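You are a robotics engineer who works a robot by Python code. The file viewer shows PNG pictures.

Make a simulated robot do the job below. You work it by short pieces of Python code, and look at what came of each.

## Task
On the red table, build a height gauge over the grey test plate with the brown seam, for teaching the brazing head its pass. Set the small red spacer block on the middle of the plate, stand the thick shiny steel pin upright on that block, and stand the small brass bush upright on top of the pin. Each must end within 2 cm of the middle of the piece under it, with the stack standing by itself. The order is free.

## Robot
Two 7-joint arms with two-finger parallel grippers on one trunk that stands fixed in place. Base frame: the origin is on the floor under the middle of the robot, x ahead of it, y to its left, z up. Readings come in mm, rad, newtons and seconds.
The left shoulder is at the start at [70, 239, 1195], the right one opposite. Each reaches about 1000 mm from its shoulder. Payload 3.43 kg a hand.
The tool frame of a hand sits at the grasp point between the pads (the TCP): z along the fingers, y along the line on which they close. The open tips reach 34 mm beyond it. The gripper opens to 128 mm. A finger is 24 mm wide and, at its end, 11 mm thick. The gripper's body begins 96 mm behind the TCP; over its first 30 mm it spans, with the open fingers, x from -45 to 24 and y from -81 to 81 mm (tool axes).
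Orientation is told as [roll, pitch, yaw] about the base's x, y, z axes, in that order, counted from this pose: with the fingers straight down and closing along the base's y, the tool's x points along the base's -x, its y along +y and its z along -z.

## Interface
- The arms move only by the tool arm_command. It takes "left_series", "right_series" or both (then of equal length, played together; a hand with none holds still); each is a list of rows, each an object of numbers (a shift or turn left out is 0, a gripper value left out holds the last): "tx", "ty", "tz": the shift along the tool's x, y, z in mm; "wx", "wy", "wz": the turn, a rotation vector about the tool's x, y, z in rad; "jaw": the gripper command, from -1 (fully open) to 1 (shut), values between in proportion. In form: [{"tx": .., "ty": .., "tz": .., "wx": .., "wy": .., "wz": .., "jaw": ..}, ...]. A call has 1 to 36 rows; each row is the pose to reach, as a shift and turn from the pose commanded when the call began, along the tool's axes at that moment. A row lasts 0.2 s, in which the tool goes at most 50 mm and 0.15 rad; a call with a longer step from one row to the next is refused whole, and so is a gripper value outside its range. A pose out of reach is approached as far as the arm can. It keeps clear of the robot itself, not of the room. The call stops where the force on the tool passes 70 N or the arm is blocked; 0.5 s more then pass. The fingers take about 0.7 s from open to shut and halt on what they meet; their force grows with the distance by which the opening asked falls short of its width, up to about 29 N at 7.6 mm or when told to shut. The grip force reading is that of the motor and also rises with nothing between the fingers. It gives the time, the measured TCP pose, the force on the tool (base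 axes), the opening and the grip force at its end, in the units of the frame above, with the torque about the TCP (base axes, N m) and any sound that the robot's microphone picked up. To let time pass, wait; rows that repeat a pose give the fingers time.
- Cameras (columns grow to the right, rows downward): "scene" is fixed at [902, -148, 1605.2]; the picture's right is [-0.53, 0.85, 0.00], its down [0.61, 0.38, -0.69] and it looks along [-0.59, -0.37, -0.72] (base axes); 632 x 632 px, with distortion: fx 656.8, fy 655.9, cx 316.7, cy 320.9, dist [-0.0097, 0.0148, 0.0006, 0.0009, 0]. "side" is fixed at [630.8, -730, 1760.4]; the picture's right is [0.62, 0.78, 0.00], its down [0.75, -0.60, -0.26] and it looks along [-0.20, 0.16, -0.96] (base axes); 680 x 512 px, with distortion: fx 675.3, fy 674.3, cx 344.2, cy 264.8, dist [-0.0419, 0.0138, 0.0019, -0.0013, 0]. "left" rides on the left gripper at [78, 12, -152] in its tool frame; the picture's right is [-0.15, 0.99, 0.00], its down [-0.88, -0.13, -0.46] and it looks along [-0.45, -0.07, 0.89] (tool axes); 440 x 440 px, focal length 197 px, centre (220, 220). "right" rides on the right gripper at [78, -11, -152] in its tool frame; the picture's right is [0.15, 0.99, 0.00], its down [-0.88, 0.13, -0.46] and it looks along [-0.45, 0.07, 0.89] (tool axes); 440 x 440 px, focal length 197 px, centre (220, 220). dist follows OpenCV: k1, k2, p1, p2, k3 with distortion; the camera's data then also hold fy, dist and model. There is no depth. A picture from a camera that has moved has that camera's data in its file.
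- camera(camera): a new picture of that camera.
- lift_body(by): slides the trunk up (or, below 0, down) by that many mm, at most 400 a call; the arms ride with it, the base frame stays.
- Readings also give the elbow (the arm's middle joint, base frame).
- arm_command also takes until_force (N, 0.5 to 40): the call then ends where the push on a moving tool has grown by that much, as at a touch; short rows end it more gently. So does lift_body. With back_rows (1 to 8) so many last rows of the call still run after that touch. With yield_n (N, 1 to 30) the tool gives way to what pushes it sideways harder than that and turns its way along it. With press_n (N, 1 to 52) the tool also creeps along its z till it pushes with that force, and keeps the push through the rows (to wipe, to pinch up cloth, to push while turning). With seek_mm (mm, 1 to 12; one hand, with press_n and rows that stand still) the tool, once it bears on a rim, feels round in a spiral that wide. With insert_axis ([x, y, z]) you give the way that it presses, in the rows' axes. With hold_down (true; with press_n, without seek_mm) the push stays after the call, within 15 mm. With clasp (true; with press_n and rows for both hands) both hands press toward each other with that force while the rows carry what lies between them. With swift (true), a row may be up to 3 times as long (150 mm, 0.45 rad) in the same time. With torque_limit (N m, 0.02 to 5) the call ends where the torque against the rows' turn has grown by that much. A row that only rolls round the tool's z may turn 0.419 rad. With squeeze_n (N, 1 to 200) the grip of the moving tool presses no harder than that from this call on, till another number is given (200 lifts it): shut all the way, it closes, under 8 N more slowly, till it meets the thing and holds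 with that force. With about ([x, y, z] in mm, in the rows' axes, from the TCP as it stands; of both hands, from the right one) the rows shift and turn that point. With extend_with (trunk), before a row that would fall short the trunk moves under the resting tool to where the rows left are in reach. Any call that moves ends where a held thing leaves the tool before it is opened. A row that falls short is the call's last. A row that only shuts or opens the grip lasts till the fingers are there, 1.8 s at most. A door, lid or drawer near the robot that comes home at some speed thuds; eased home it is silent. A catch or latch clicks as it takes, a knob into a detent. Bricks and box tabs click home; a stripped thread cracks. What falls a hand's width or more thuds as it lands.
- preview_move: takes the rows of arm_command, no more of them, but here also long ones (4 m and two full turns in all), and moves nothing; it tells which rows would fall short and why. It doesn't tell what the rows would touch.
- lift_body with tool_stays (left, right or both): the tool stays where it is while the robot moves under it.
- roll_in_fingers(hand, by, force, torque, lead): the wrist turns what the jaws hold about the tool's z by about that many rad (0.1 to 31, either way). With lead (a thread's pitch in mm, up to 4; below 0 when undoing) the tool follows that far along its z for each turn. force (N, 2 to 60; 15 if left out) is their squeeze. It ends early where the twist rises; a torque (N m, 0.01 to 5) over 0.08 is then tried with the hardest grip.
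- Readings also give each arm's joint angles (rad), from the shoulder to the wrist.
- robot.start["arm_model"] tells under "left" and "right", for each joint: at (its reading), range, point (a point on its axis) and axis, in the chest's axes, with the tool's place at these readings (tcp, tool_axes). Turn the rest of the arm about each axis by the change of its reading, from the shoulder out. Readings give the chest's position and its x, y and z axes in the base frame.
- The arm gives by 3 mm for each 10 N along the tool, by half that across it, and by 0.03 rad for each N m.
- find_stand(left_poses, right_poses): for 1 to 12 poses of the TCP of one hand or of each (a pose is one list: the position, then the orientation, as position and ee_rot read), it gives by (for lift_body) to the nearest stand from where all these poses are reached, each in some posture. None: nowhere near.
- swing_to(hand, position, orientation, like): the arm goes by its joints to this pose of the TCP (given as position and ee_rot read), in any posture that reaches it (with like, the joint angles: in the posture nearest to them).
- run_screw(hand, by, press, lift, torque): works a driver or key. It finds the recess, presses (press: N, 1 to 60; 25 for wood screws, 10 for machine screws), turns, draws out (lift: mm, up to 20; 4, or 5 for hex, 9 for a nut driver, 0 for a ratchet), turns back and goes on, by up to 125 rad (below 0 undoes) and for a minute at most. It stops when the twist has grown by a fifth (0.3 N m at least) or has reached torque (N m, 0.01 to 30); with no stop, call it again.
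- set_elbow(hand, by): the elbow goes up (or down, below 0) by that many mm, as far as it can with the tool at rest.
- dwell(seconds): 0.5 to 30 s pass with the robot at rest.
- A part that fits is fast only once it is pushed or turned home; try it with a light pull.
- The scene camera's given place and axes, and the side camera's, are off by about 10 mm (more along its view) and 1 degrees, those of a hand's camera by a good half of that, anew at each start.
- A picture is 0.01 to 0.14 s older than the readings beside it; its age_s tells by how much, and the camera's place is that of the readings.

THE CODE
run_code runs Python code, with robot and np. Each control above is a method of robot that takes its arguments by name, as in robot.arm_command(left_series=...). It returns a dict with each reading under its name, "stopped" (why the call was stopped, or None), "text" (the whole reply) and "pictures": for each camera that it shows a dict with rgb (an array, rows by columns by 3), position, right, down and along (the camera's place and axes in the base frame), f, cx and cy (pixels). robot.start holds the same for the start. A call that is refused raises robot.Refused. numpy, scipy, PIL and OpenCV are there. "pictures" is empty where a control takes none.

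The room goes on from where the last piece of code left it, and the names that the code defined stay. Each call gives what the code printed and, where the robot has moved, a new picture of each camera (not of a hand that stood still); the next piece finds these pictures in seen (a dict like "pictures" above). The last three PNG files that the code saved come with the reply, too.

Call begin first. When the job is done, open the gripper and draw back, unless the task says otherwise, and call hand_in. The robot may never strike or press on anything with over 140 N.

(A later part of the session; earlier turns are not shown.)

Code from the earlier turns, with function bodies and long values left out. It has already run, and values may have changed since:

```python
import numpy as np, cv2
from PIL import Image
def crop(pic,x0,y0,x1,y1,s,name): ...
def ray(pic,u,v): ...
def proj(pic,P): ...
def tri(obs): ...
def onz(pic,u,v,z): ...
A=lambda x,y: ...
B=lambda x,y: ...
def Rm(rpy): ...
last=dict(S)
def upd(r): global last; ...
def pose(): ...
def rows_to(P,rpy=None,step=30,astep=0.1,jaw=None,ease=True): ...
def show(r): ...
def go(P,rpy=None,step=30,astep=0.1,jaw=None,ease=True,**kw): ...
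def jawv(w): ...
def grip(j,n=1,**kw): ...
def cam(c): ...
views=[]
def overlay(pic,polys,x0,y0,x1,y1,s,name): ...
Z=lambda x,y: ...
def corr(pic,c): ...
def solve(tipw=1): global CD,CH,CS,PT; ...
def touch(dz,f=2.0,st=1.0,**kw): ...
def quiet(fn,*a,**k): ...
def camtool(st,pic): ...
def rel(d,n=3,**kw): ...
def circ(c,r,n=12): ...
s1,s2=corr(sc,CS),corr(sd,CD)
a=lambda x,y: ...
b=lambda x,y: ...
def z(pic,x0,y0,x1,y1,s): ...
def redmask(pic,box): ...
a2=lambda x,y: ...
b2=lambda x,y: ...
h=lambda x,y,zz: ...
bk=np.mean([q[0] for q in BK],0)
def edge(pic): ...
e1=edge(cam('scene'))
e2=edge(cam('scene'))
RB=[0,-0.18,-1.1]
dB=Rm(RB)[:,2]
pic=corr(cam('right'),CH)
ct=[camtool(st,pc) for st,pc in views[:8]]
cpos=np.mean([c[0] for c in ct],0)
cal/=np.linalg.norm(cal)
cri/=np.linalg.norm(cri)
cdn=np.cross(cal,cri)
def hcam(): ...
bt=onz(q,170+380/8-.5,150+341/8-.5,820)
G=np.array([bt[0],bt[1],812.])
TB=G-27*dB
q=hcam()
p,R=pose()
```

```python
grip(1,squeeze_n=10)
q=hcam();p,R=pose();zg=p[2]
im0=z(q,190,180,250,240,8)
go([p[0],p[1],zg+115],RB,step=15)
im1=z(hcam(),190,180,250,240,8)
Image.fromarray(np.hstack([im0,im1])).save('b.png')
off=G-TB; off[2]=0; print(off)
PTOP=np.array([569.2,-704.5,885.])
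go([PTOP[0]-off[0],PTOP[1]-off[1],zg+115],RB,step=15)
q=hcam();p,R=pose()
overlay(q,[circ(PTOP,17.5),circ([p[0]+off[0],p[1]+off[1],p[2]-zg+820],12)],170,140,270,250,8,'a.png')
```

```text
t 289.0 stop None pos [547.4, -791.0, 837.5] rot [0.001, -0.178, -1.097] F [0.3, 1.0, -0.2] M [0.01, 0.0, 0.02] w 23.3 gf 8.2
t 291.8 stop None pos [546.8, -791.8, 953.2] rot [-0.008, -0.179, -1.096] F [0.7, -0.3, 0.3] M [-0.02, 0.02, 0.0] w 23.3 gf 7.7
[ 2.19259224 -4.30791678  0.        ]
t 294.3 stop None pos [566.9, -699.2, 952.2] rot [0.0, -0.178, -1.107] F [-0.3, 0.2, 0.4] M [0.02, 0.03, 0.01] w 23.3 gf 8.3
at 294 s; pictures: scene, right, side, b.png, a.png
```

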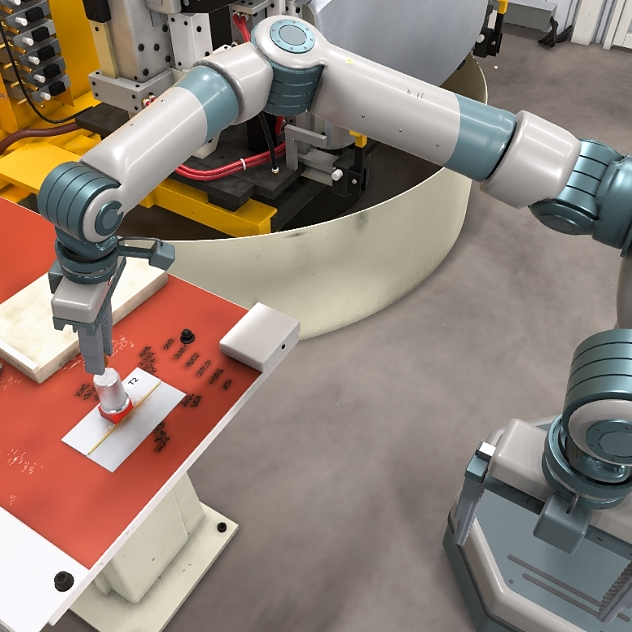

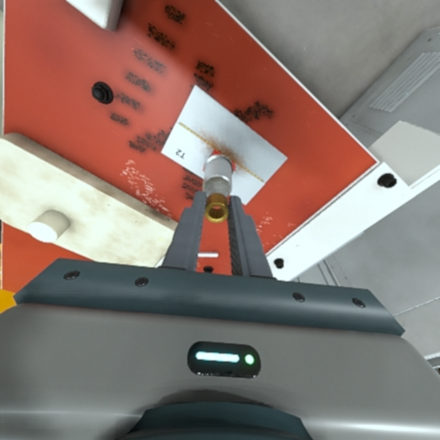

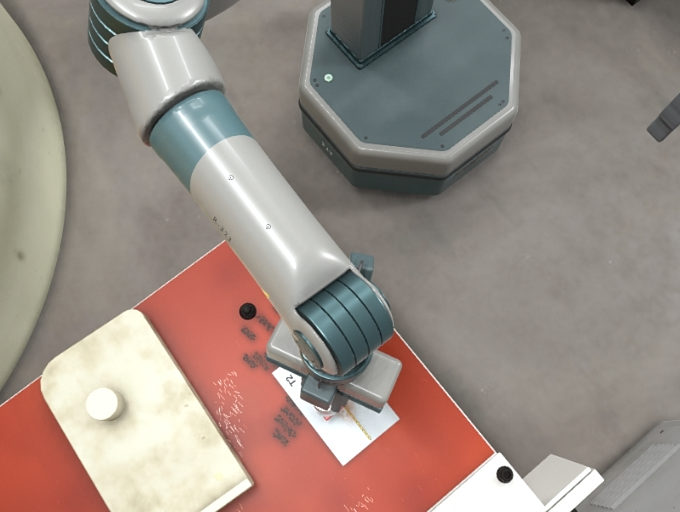

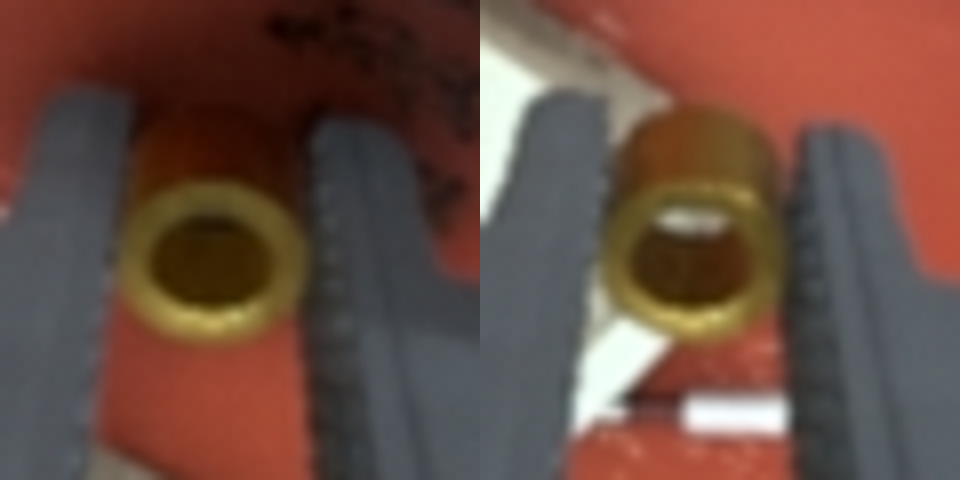

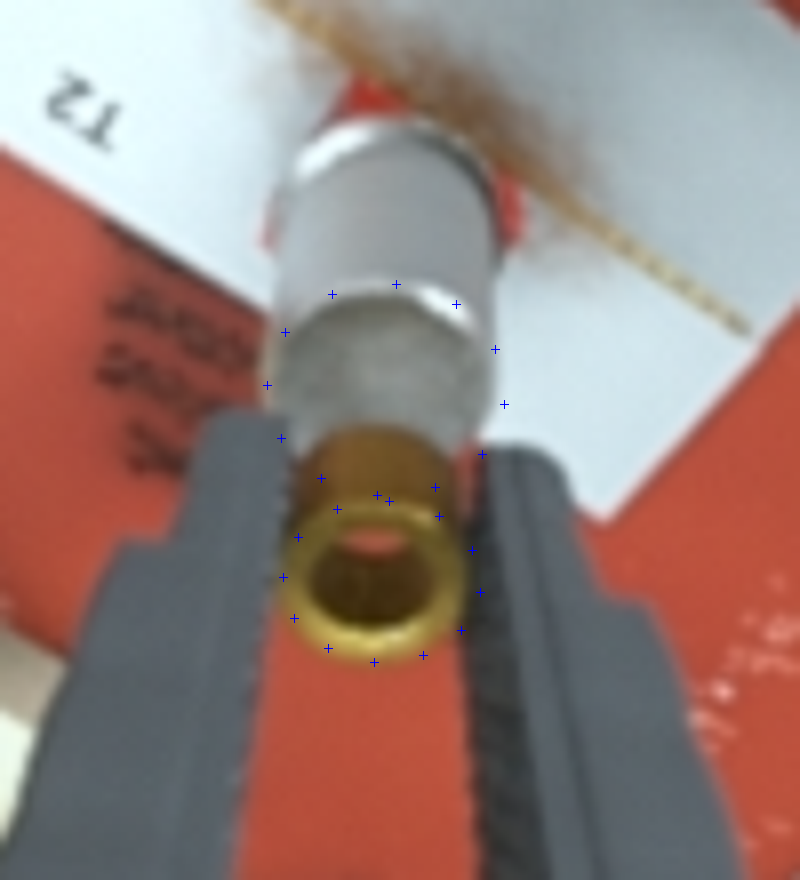

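```python
rel([0,0,-24],n=8)
q=hcam();p,R=pose()
overlay(q,[circ(PTOP,17.5),circ([p[0]+off[0],p[1]+off[1],p[2]-zg+800],12)],170,150,270,250,8,'a.png')
ps=corr(cam('scene'),CS);print(edge(ps))
overlay(ps,[circ(PTOP,17.5)],70,335,170,435,9,'b.png')
```

```text
t 296.3 stop None pos [568.0, -698.9, 927.5] rot [0.0, -0.178, -1.107] F [0.0, -0.8, -0.2] M [-0.01, 0.0, 0.0] w 23.3 gf 8.2
[4.73 8.26]
at 296 s; pictures: scene, right, side, a.png, b.png
```

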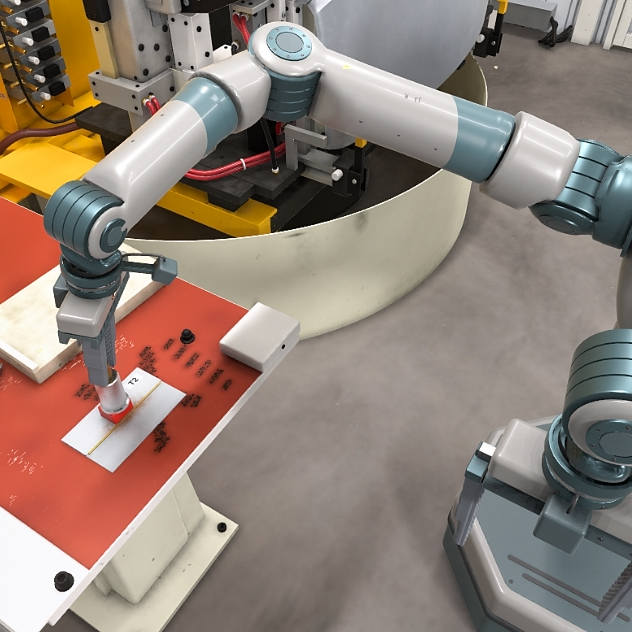

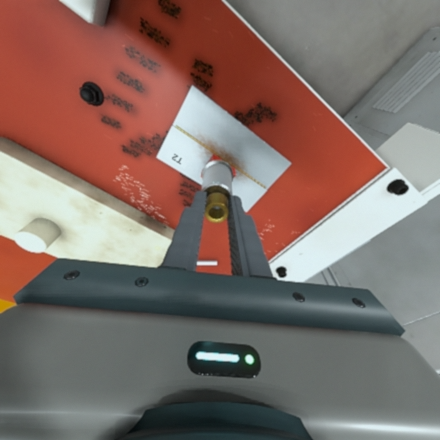

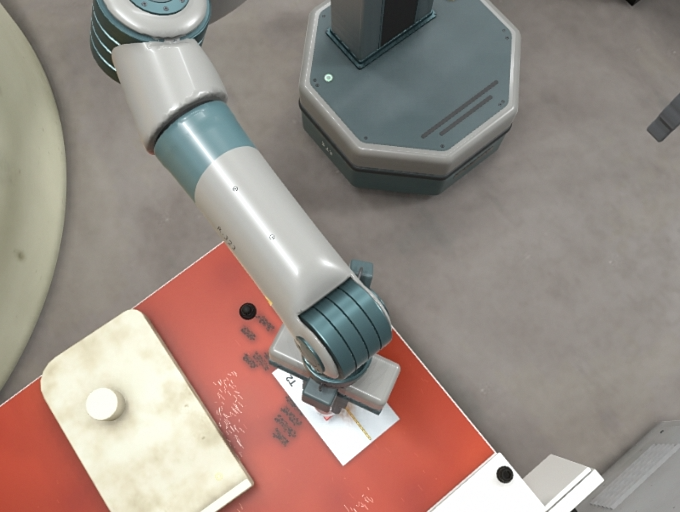

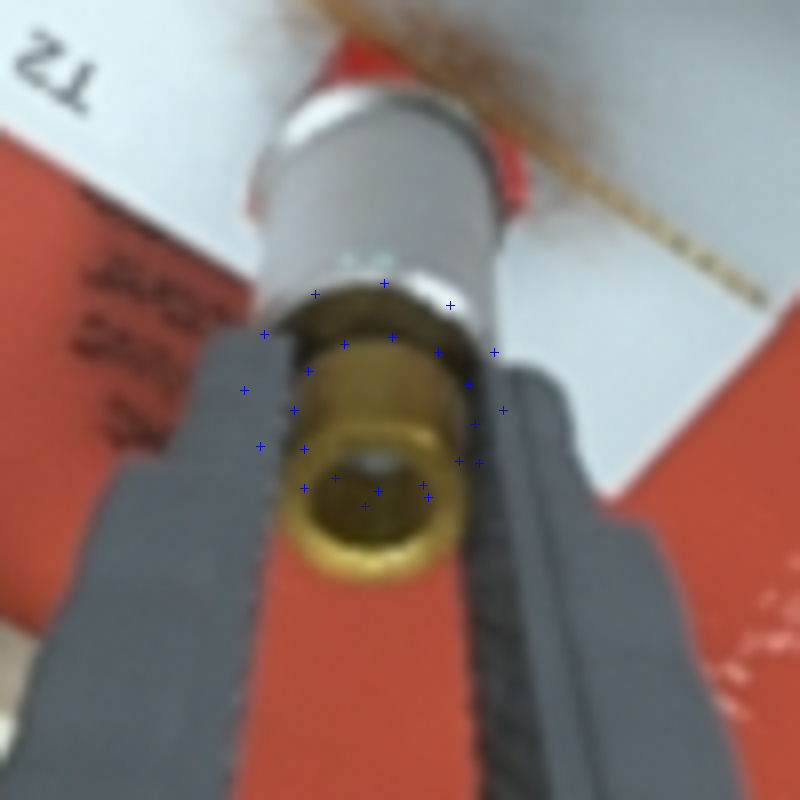

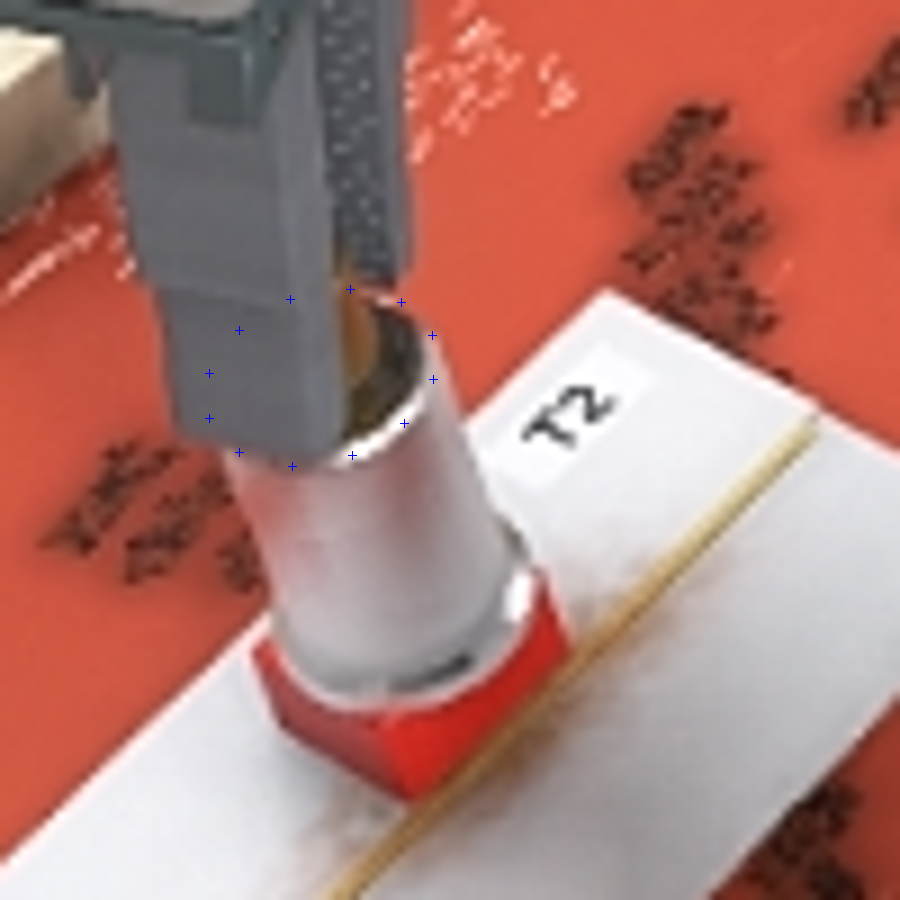

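```python
rel([-0.8,-0.4,-1],n=2)
r=touch(9,f=2,st=0.4)
ims=[z(hcam(),190,160,250,235,6)]
if r['stopped']:
    r=upd(robot.arm_command(right_series=[{'jaw':jawv(w)} for w in (27,30,33,33)]));show(r)
    for i in range(2):
        ims.append(z(hcam(),190,160,250,235,6));print(edge(cam('scene')))
        if i==0: upd(robot.dwell(seconds=1.5))
Image.fromarray(np.hstack(ims)).save('b.png')
```

```text
t 297.0 stop None pos [565.6, -700.2, 927.4] rot [0.0, -0.178, -1.107] F [0.4, 0.2, -0.4] M [0.0, -0.01, 0.0] w 23.3 gf 8.1
t 300.8 stop stopped in row 17 (right hand): the force on the tool changed by as much as was asked; the commanded pose now lies on the row's line, as far along as the tool got pos [567.4, -700.5, 922.1] rot [0.0, -0.178, -1.107] F [0.7, 0.4, 0.5] M [0.0, -0.02, -0.02] w 23.3 gf 8.0
t 301.7 stop None pos [567.3, -700.4, 921.9] rot [0.0, -0.183, -1.105] F [0.0, 0.0, -0.3] M [0.01, 0.02, 0.02] w 33.2 gf 0.0
[4.74 8.31]
[4.75 8.22]
at 303 s; pictures: scene, right, side, b.png
```

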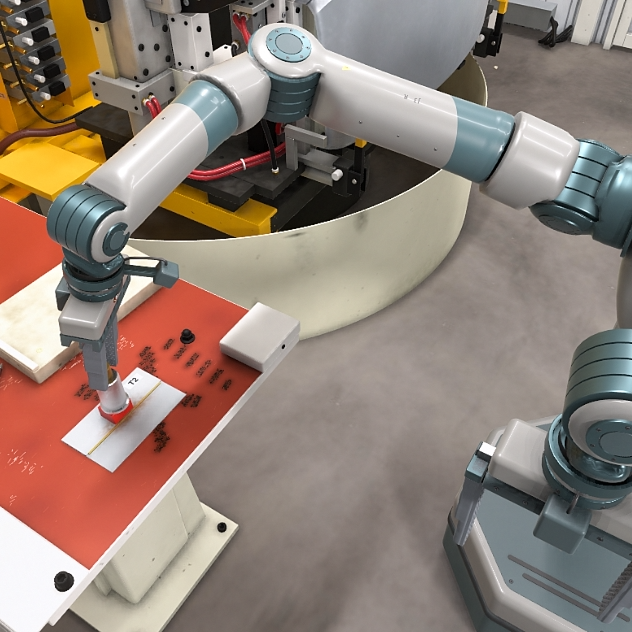

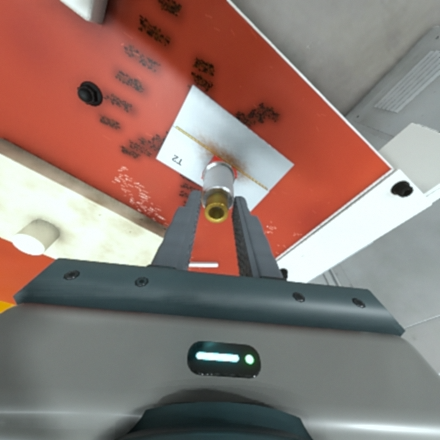

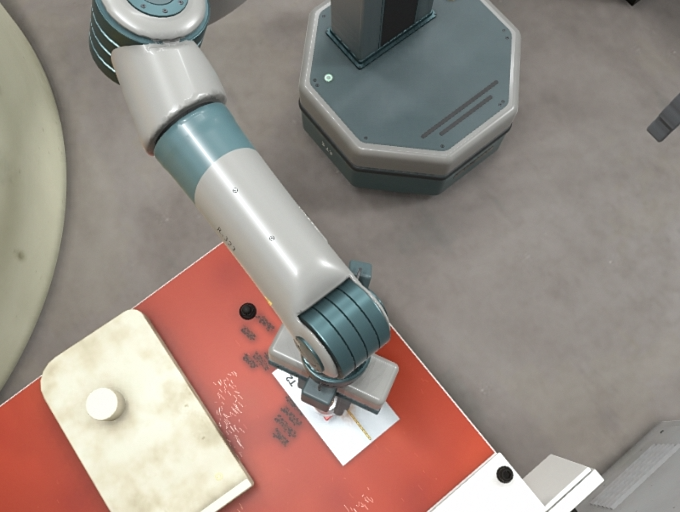

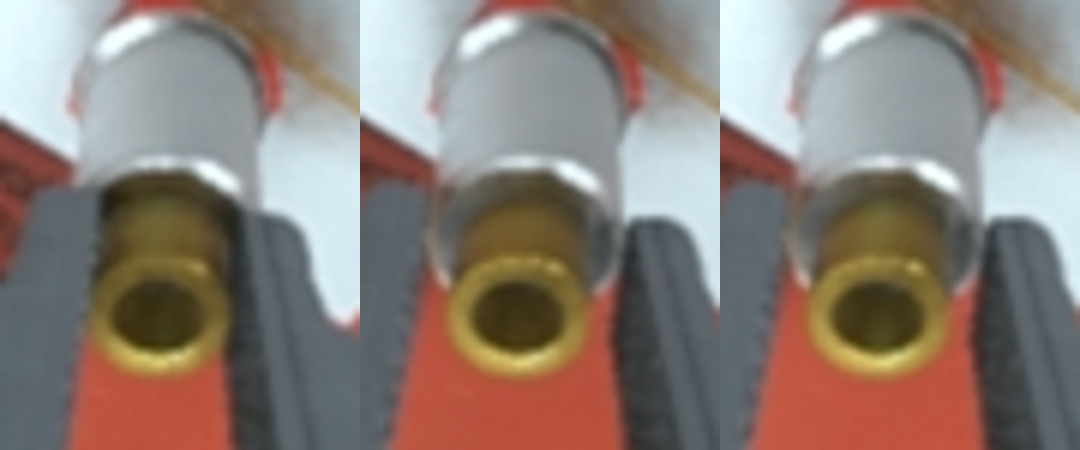

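```python
grip(jawv(60),n=3)
rel([0,0,70],n=10)
go([400,-540,1040],[0,0,-0.6],jaw=-1,step=25)
f1,g1=cam('scene'),cam('side')
upd(robot.dwell(seconds=20))
f2,g2=cam('scene'),cam('side')
Image.fromarray(np.hstack([z(f1,80,350,150,435,8),z(f2,80,350,150,435,8)])).save('a.png')
Image.fromarray(np.hstack([z(g1,295,370,360,435,9),z(g2,295,370,360,435,9)])).save('b.png')
print(edge(f1),edge(f2))
```

```text
t 304.2 stop None pos [566.8, -698.7, 922.6] rot [0.0, -0.183, -1.105] F [0.2, 0.0, -0.4] M [0.0, -0.01, -0.01] w 60.1 gf 0.0
t 306.7 stop None pos [567.3, -700.1, 992.3] rot [0.0, -0.183, -1.105] F [0.7, -0.2, 0.1] M [0.0, 0.02, -0.02] w 60.1 gf 0.0
t 310.2 stop None pos [400.7, -541.1, 1039.9] rot [0.005, -0.005, -0.599] F [0.0, 0.8, -0.1] M [0.03, 0.0, 0.01] w 127.7 gf 0.0
[4.69 8.01] [4.69 8.05]
at 330 s; pictures: scene, right, side, a.png, b.png
```

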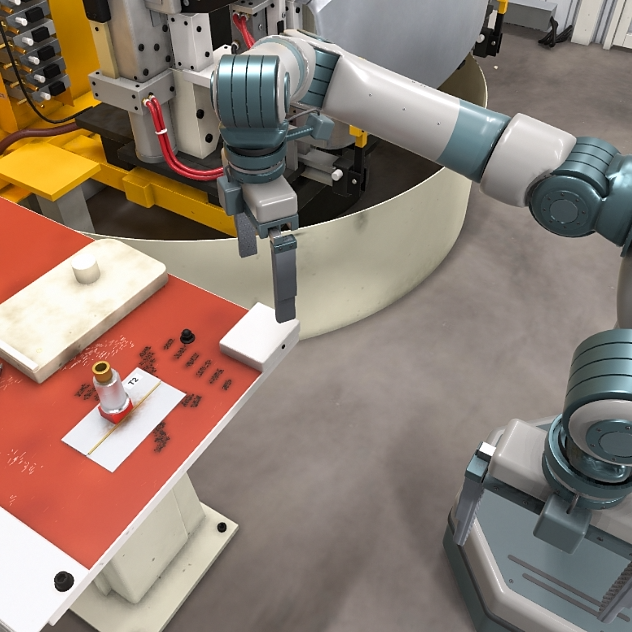

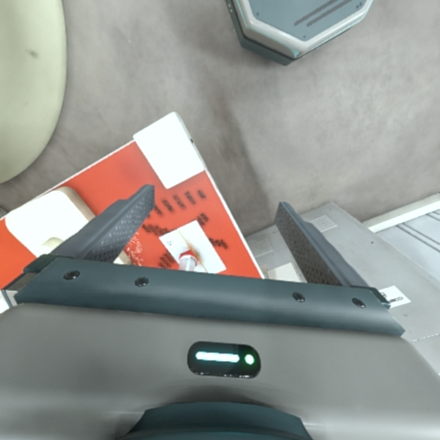

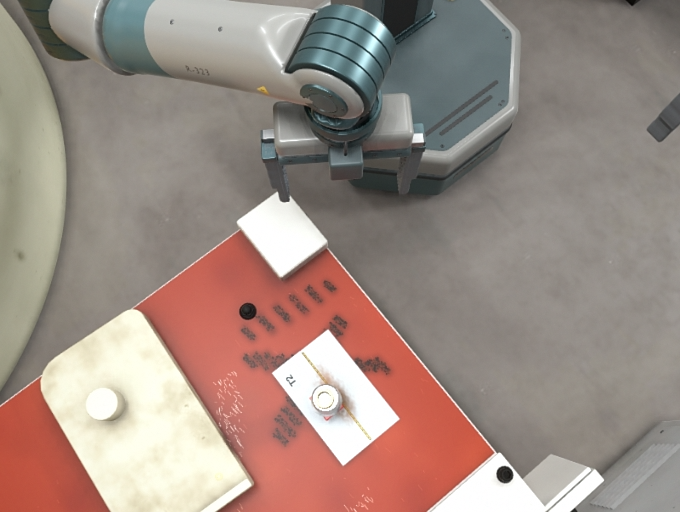

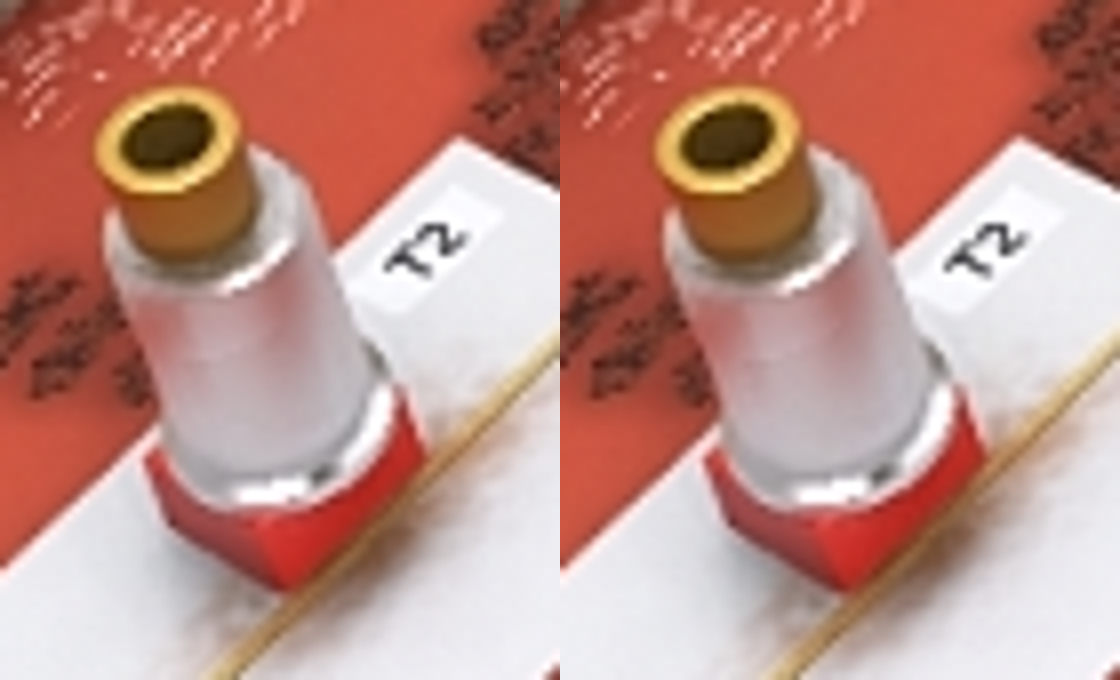

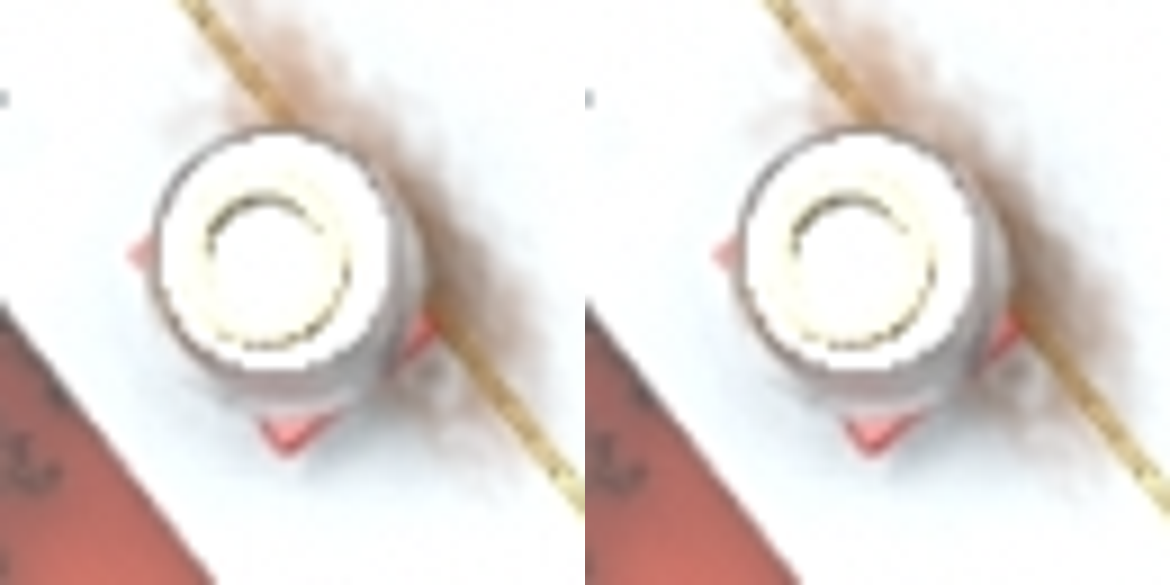

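```python
a3=lambda x,y:(s1,80+x/8-.5,350+y/8-.5); b3=lambda x,y:(s2,295+x/9-.5,370+y/9-.5)
bush=tri([a3(170,139),b3(264,254)])[0]
pin=onz(*b3(274,250),885)
cb=(onz(*b3(127,255),825)+onz(*b3(440,322),825))/2
pm=np.mean([PT[k] for k in('pl1','pl2','pl3','pl4')],0)
print('plate',pm.round(1),'block',cb.round(1),'pin',pin.round(1),'bush',bush)
for n,u,v in(('block-plate',cb,pm),('pin-block',pin,cb),('bush-pin',bush,pin)): print(n,round(float(np.linalg.norm((u-v)[:2])),1))
```

```text
plate [ 569.3 -689.7  803.2] block [ 569.6 -705.   825. ] pin [ 568.3 -704.1  885. ] bush [ 569.4 -706.1  905. ]
block-plate 15.3
pin-block 1.6
bush-pin 2.3
at 330 s; pictures: none, as the robot has not moved
```

Request:
hand_in()

```text
Handed in.
```

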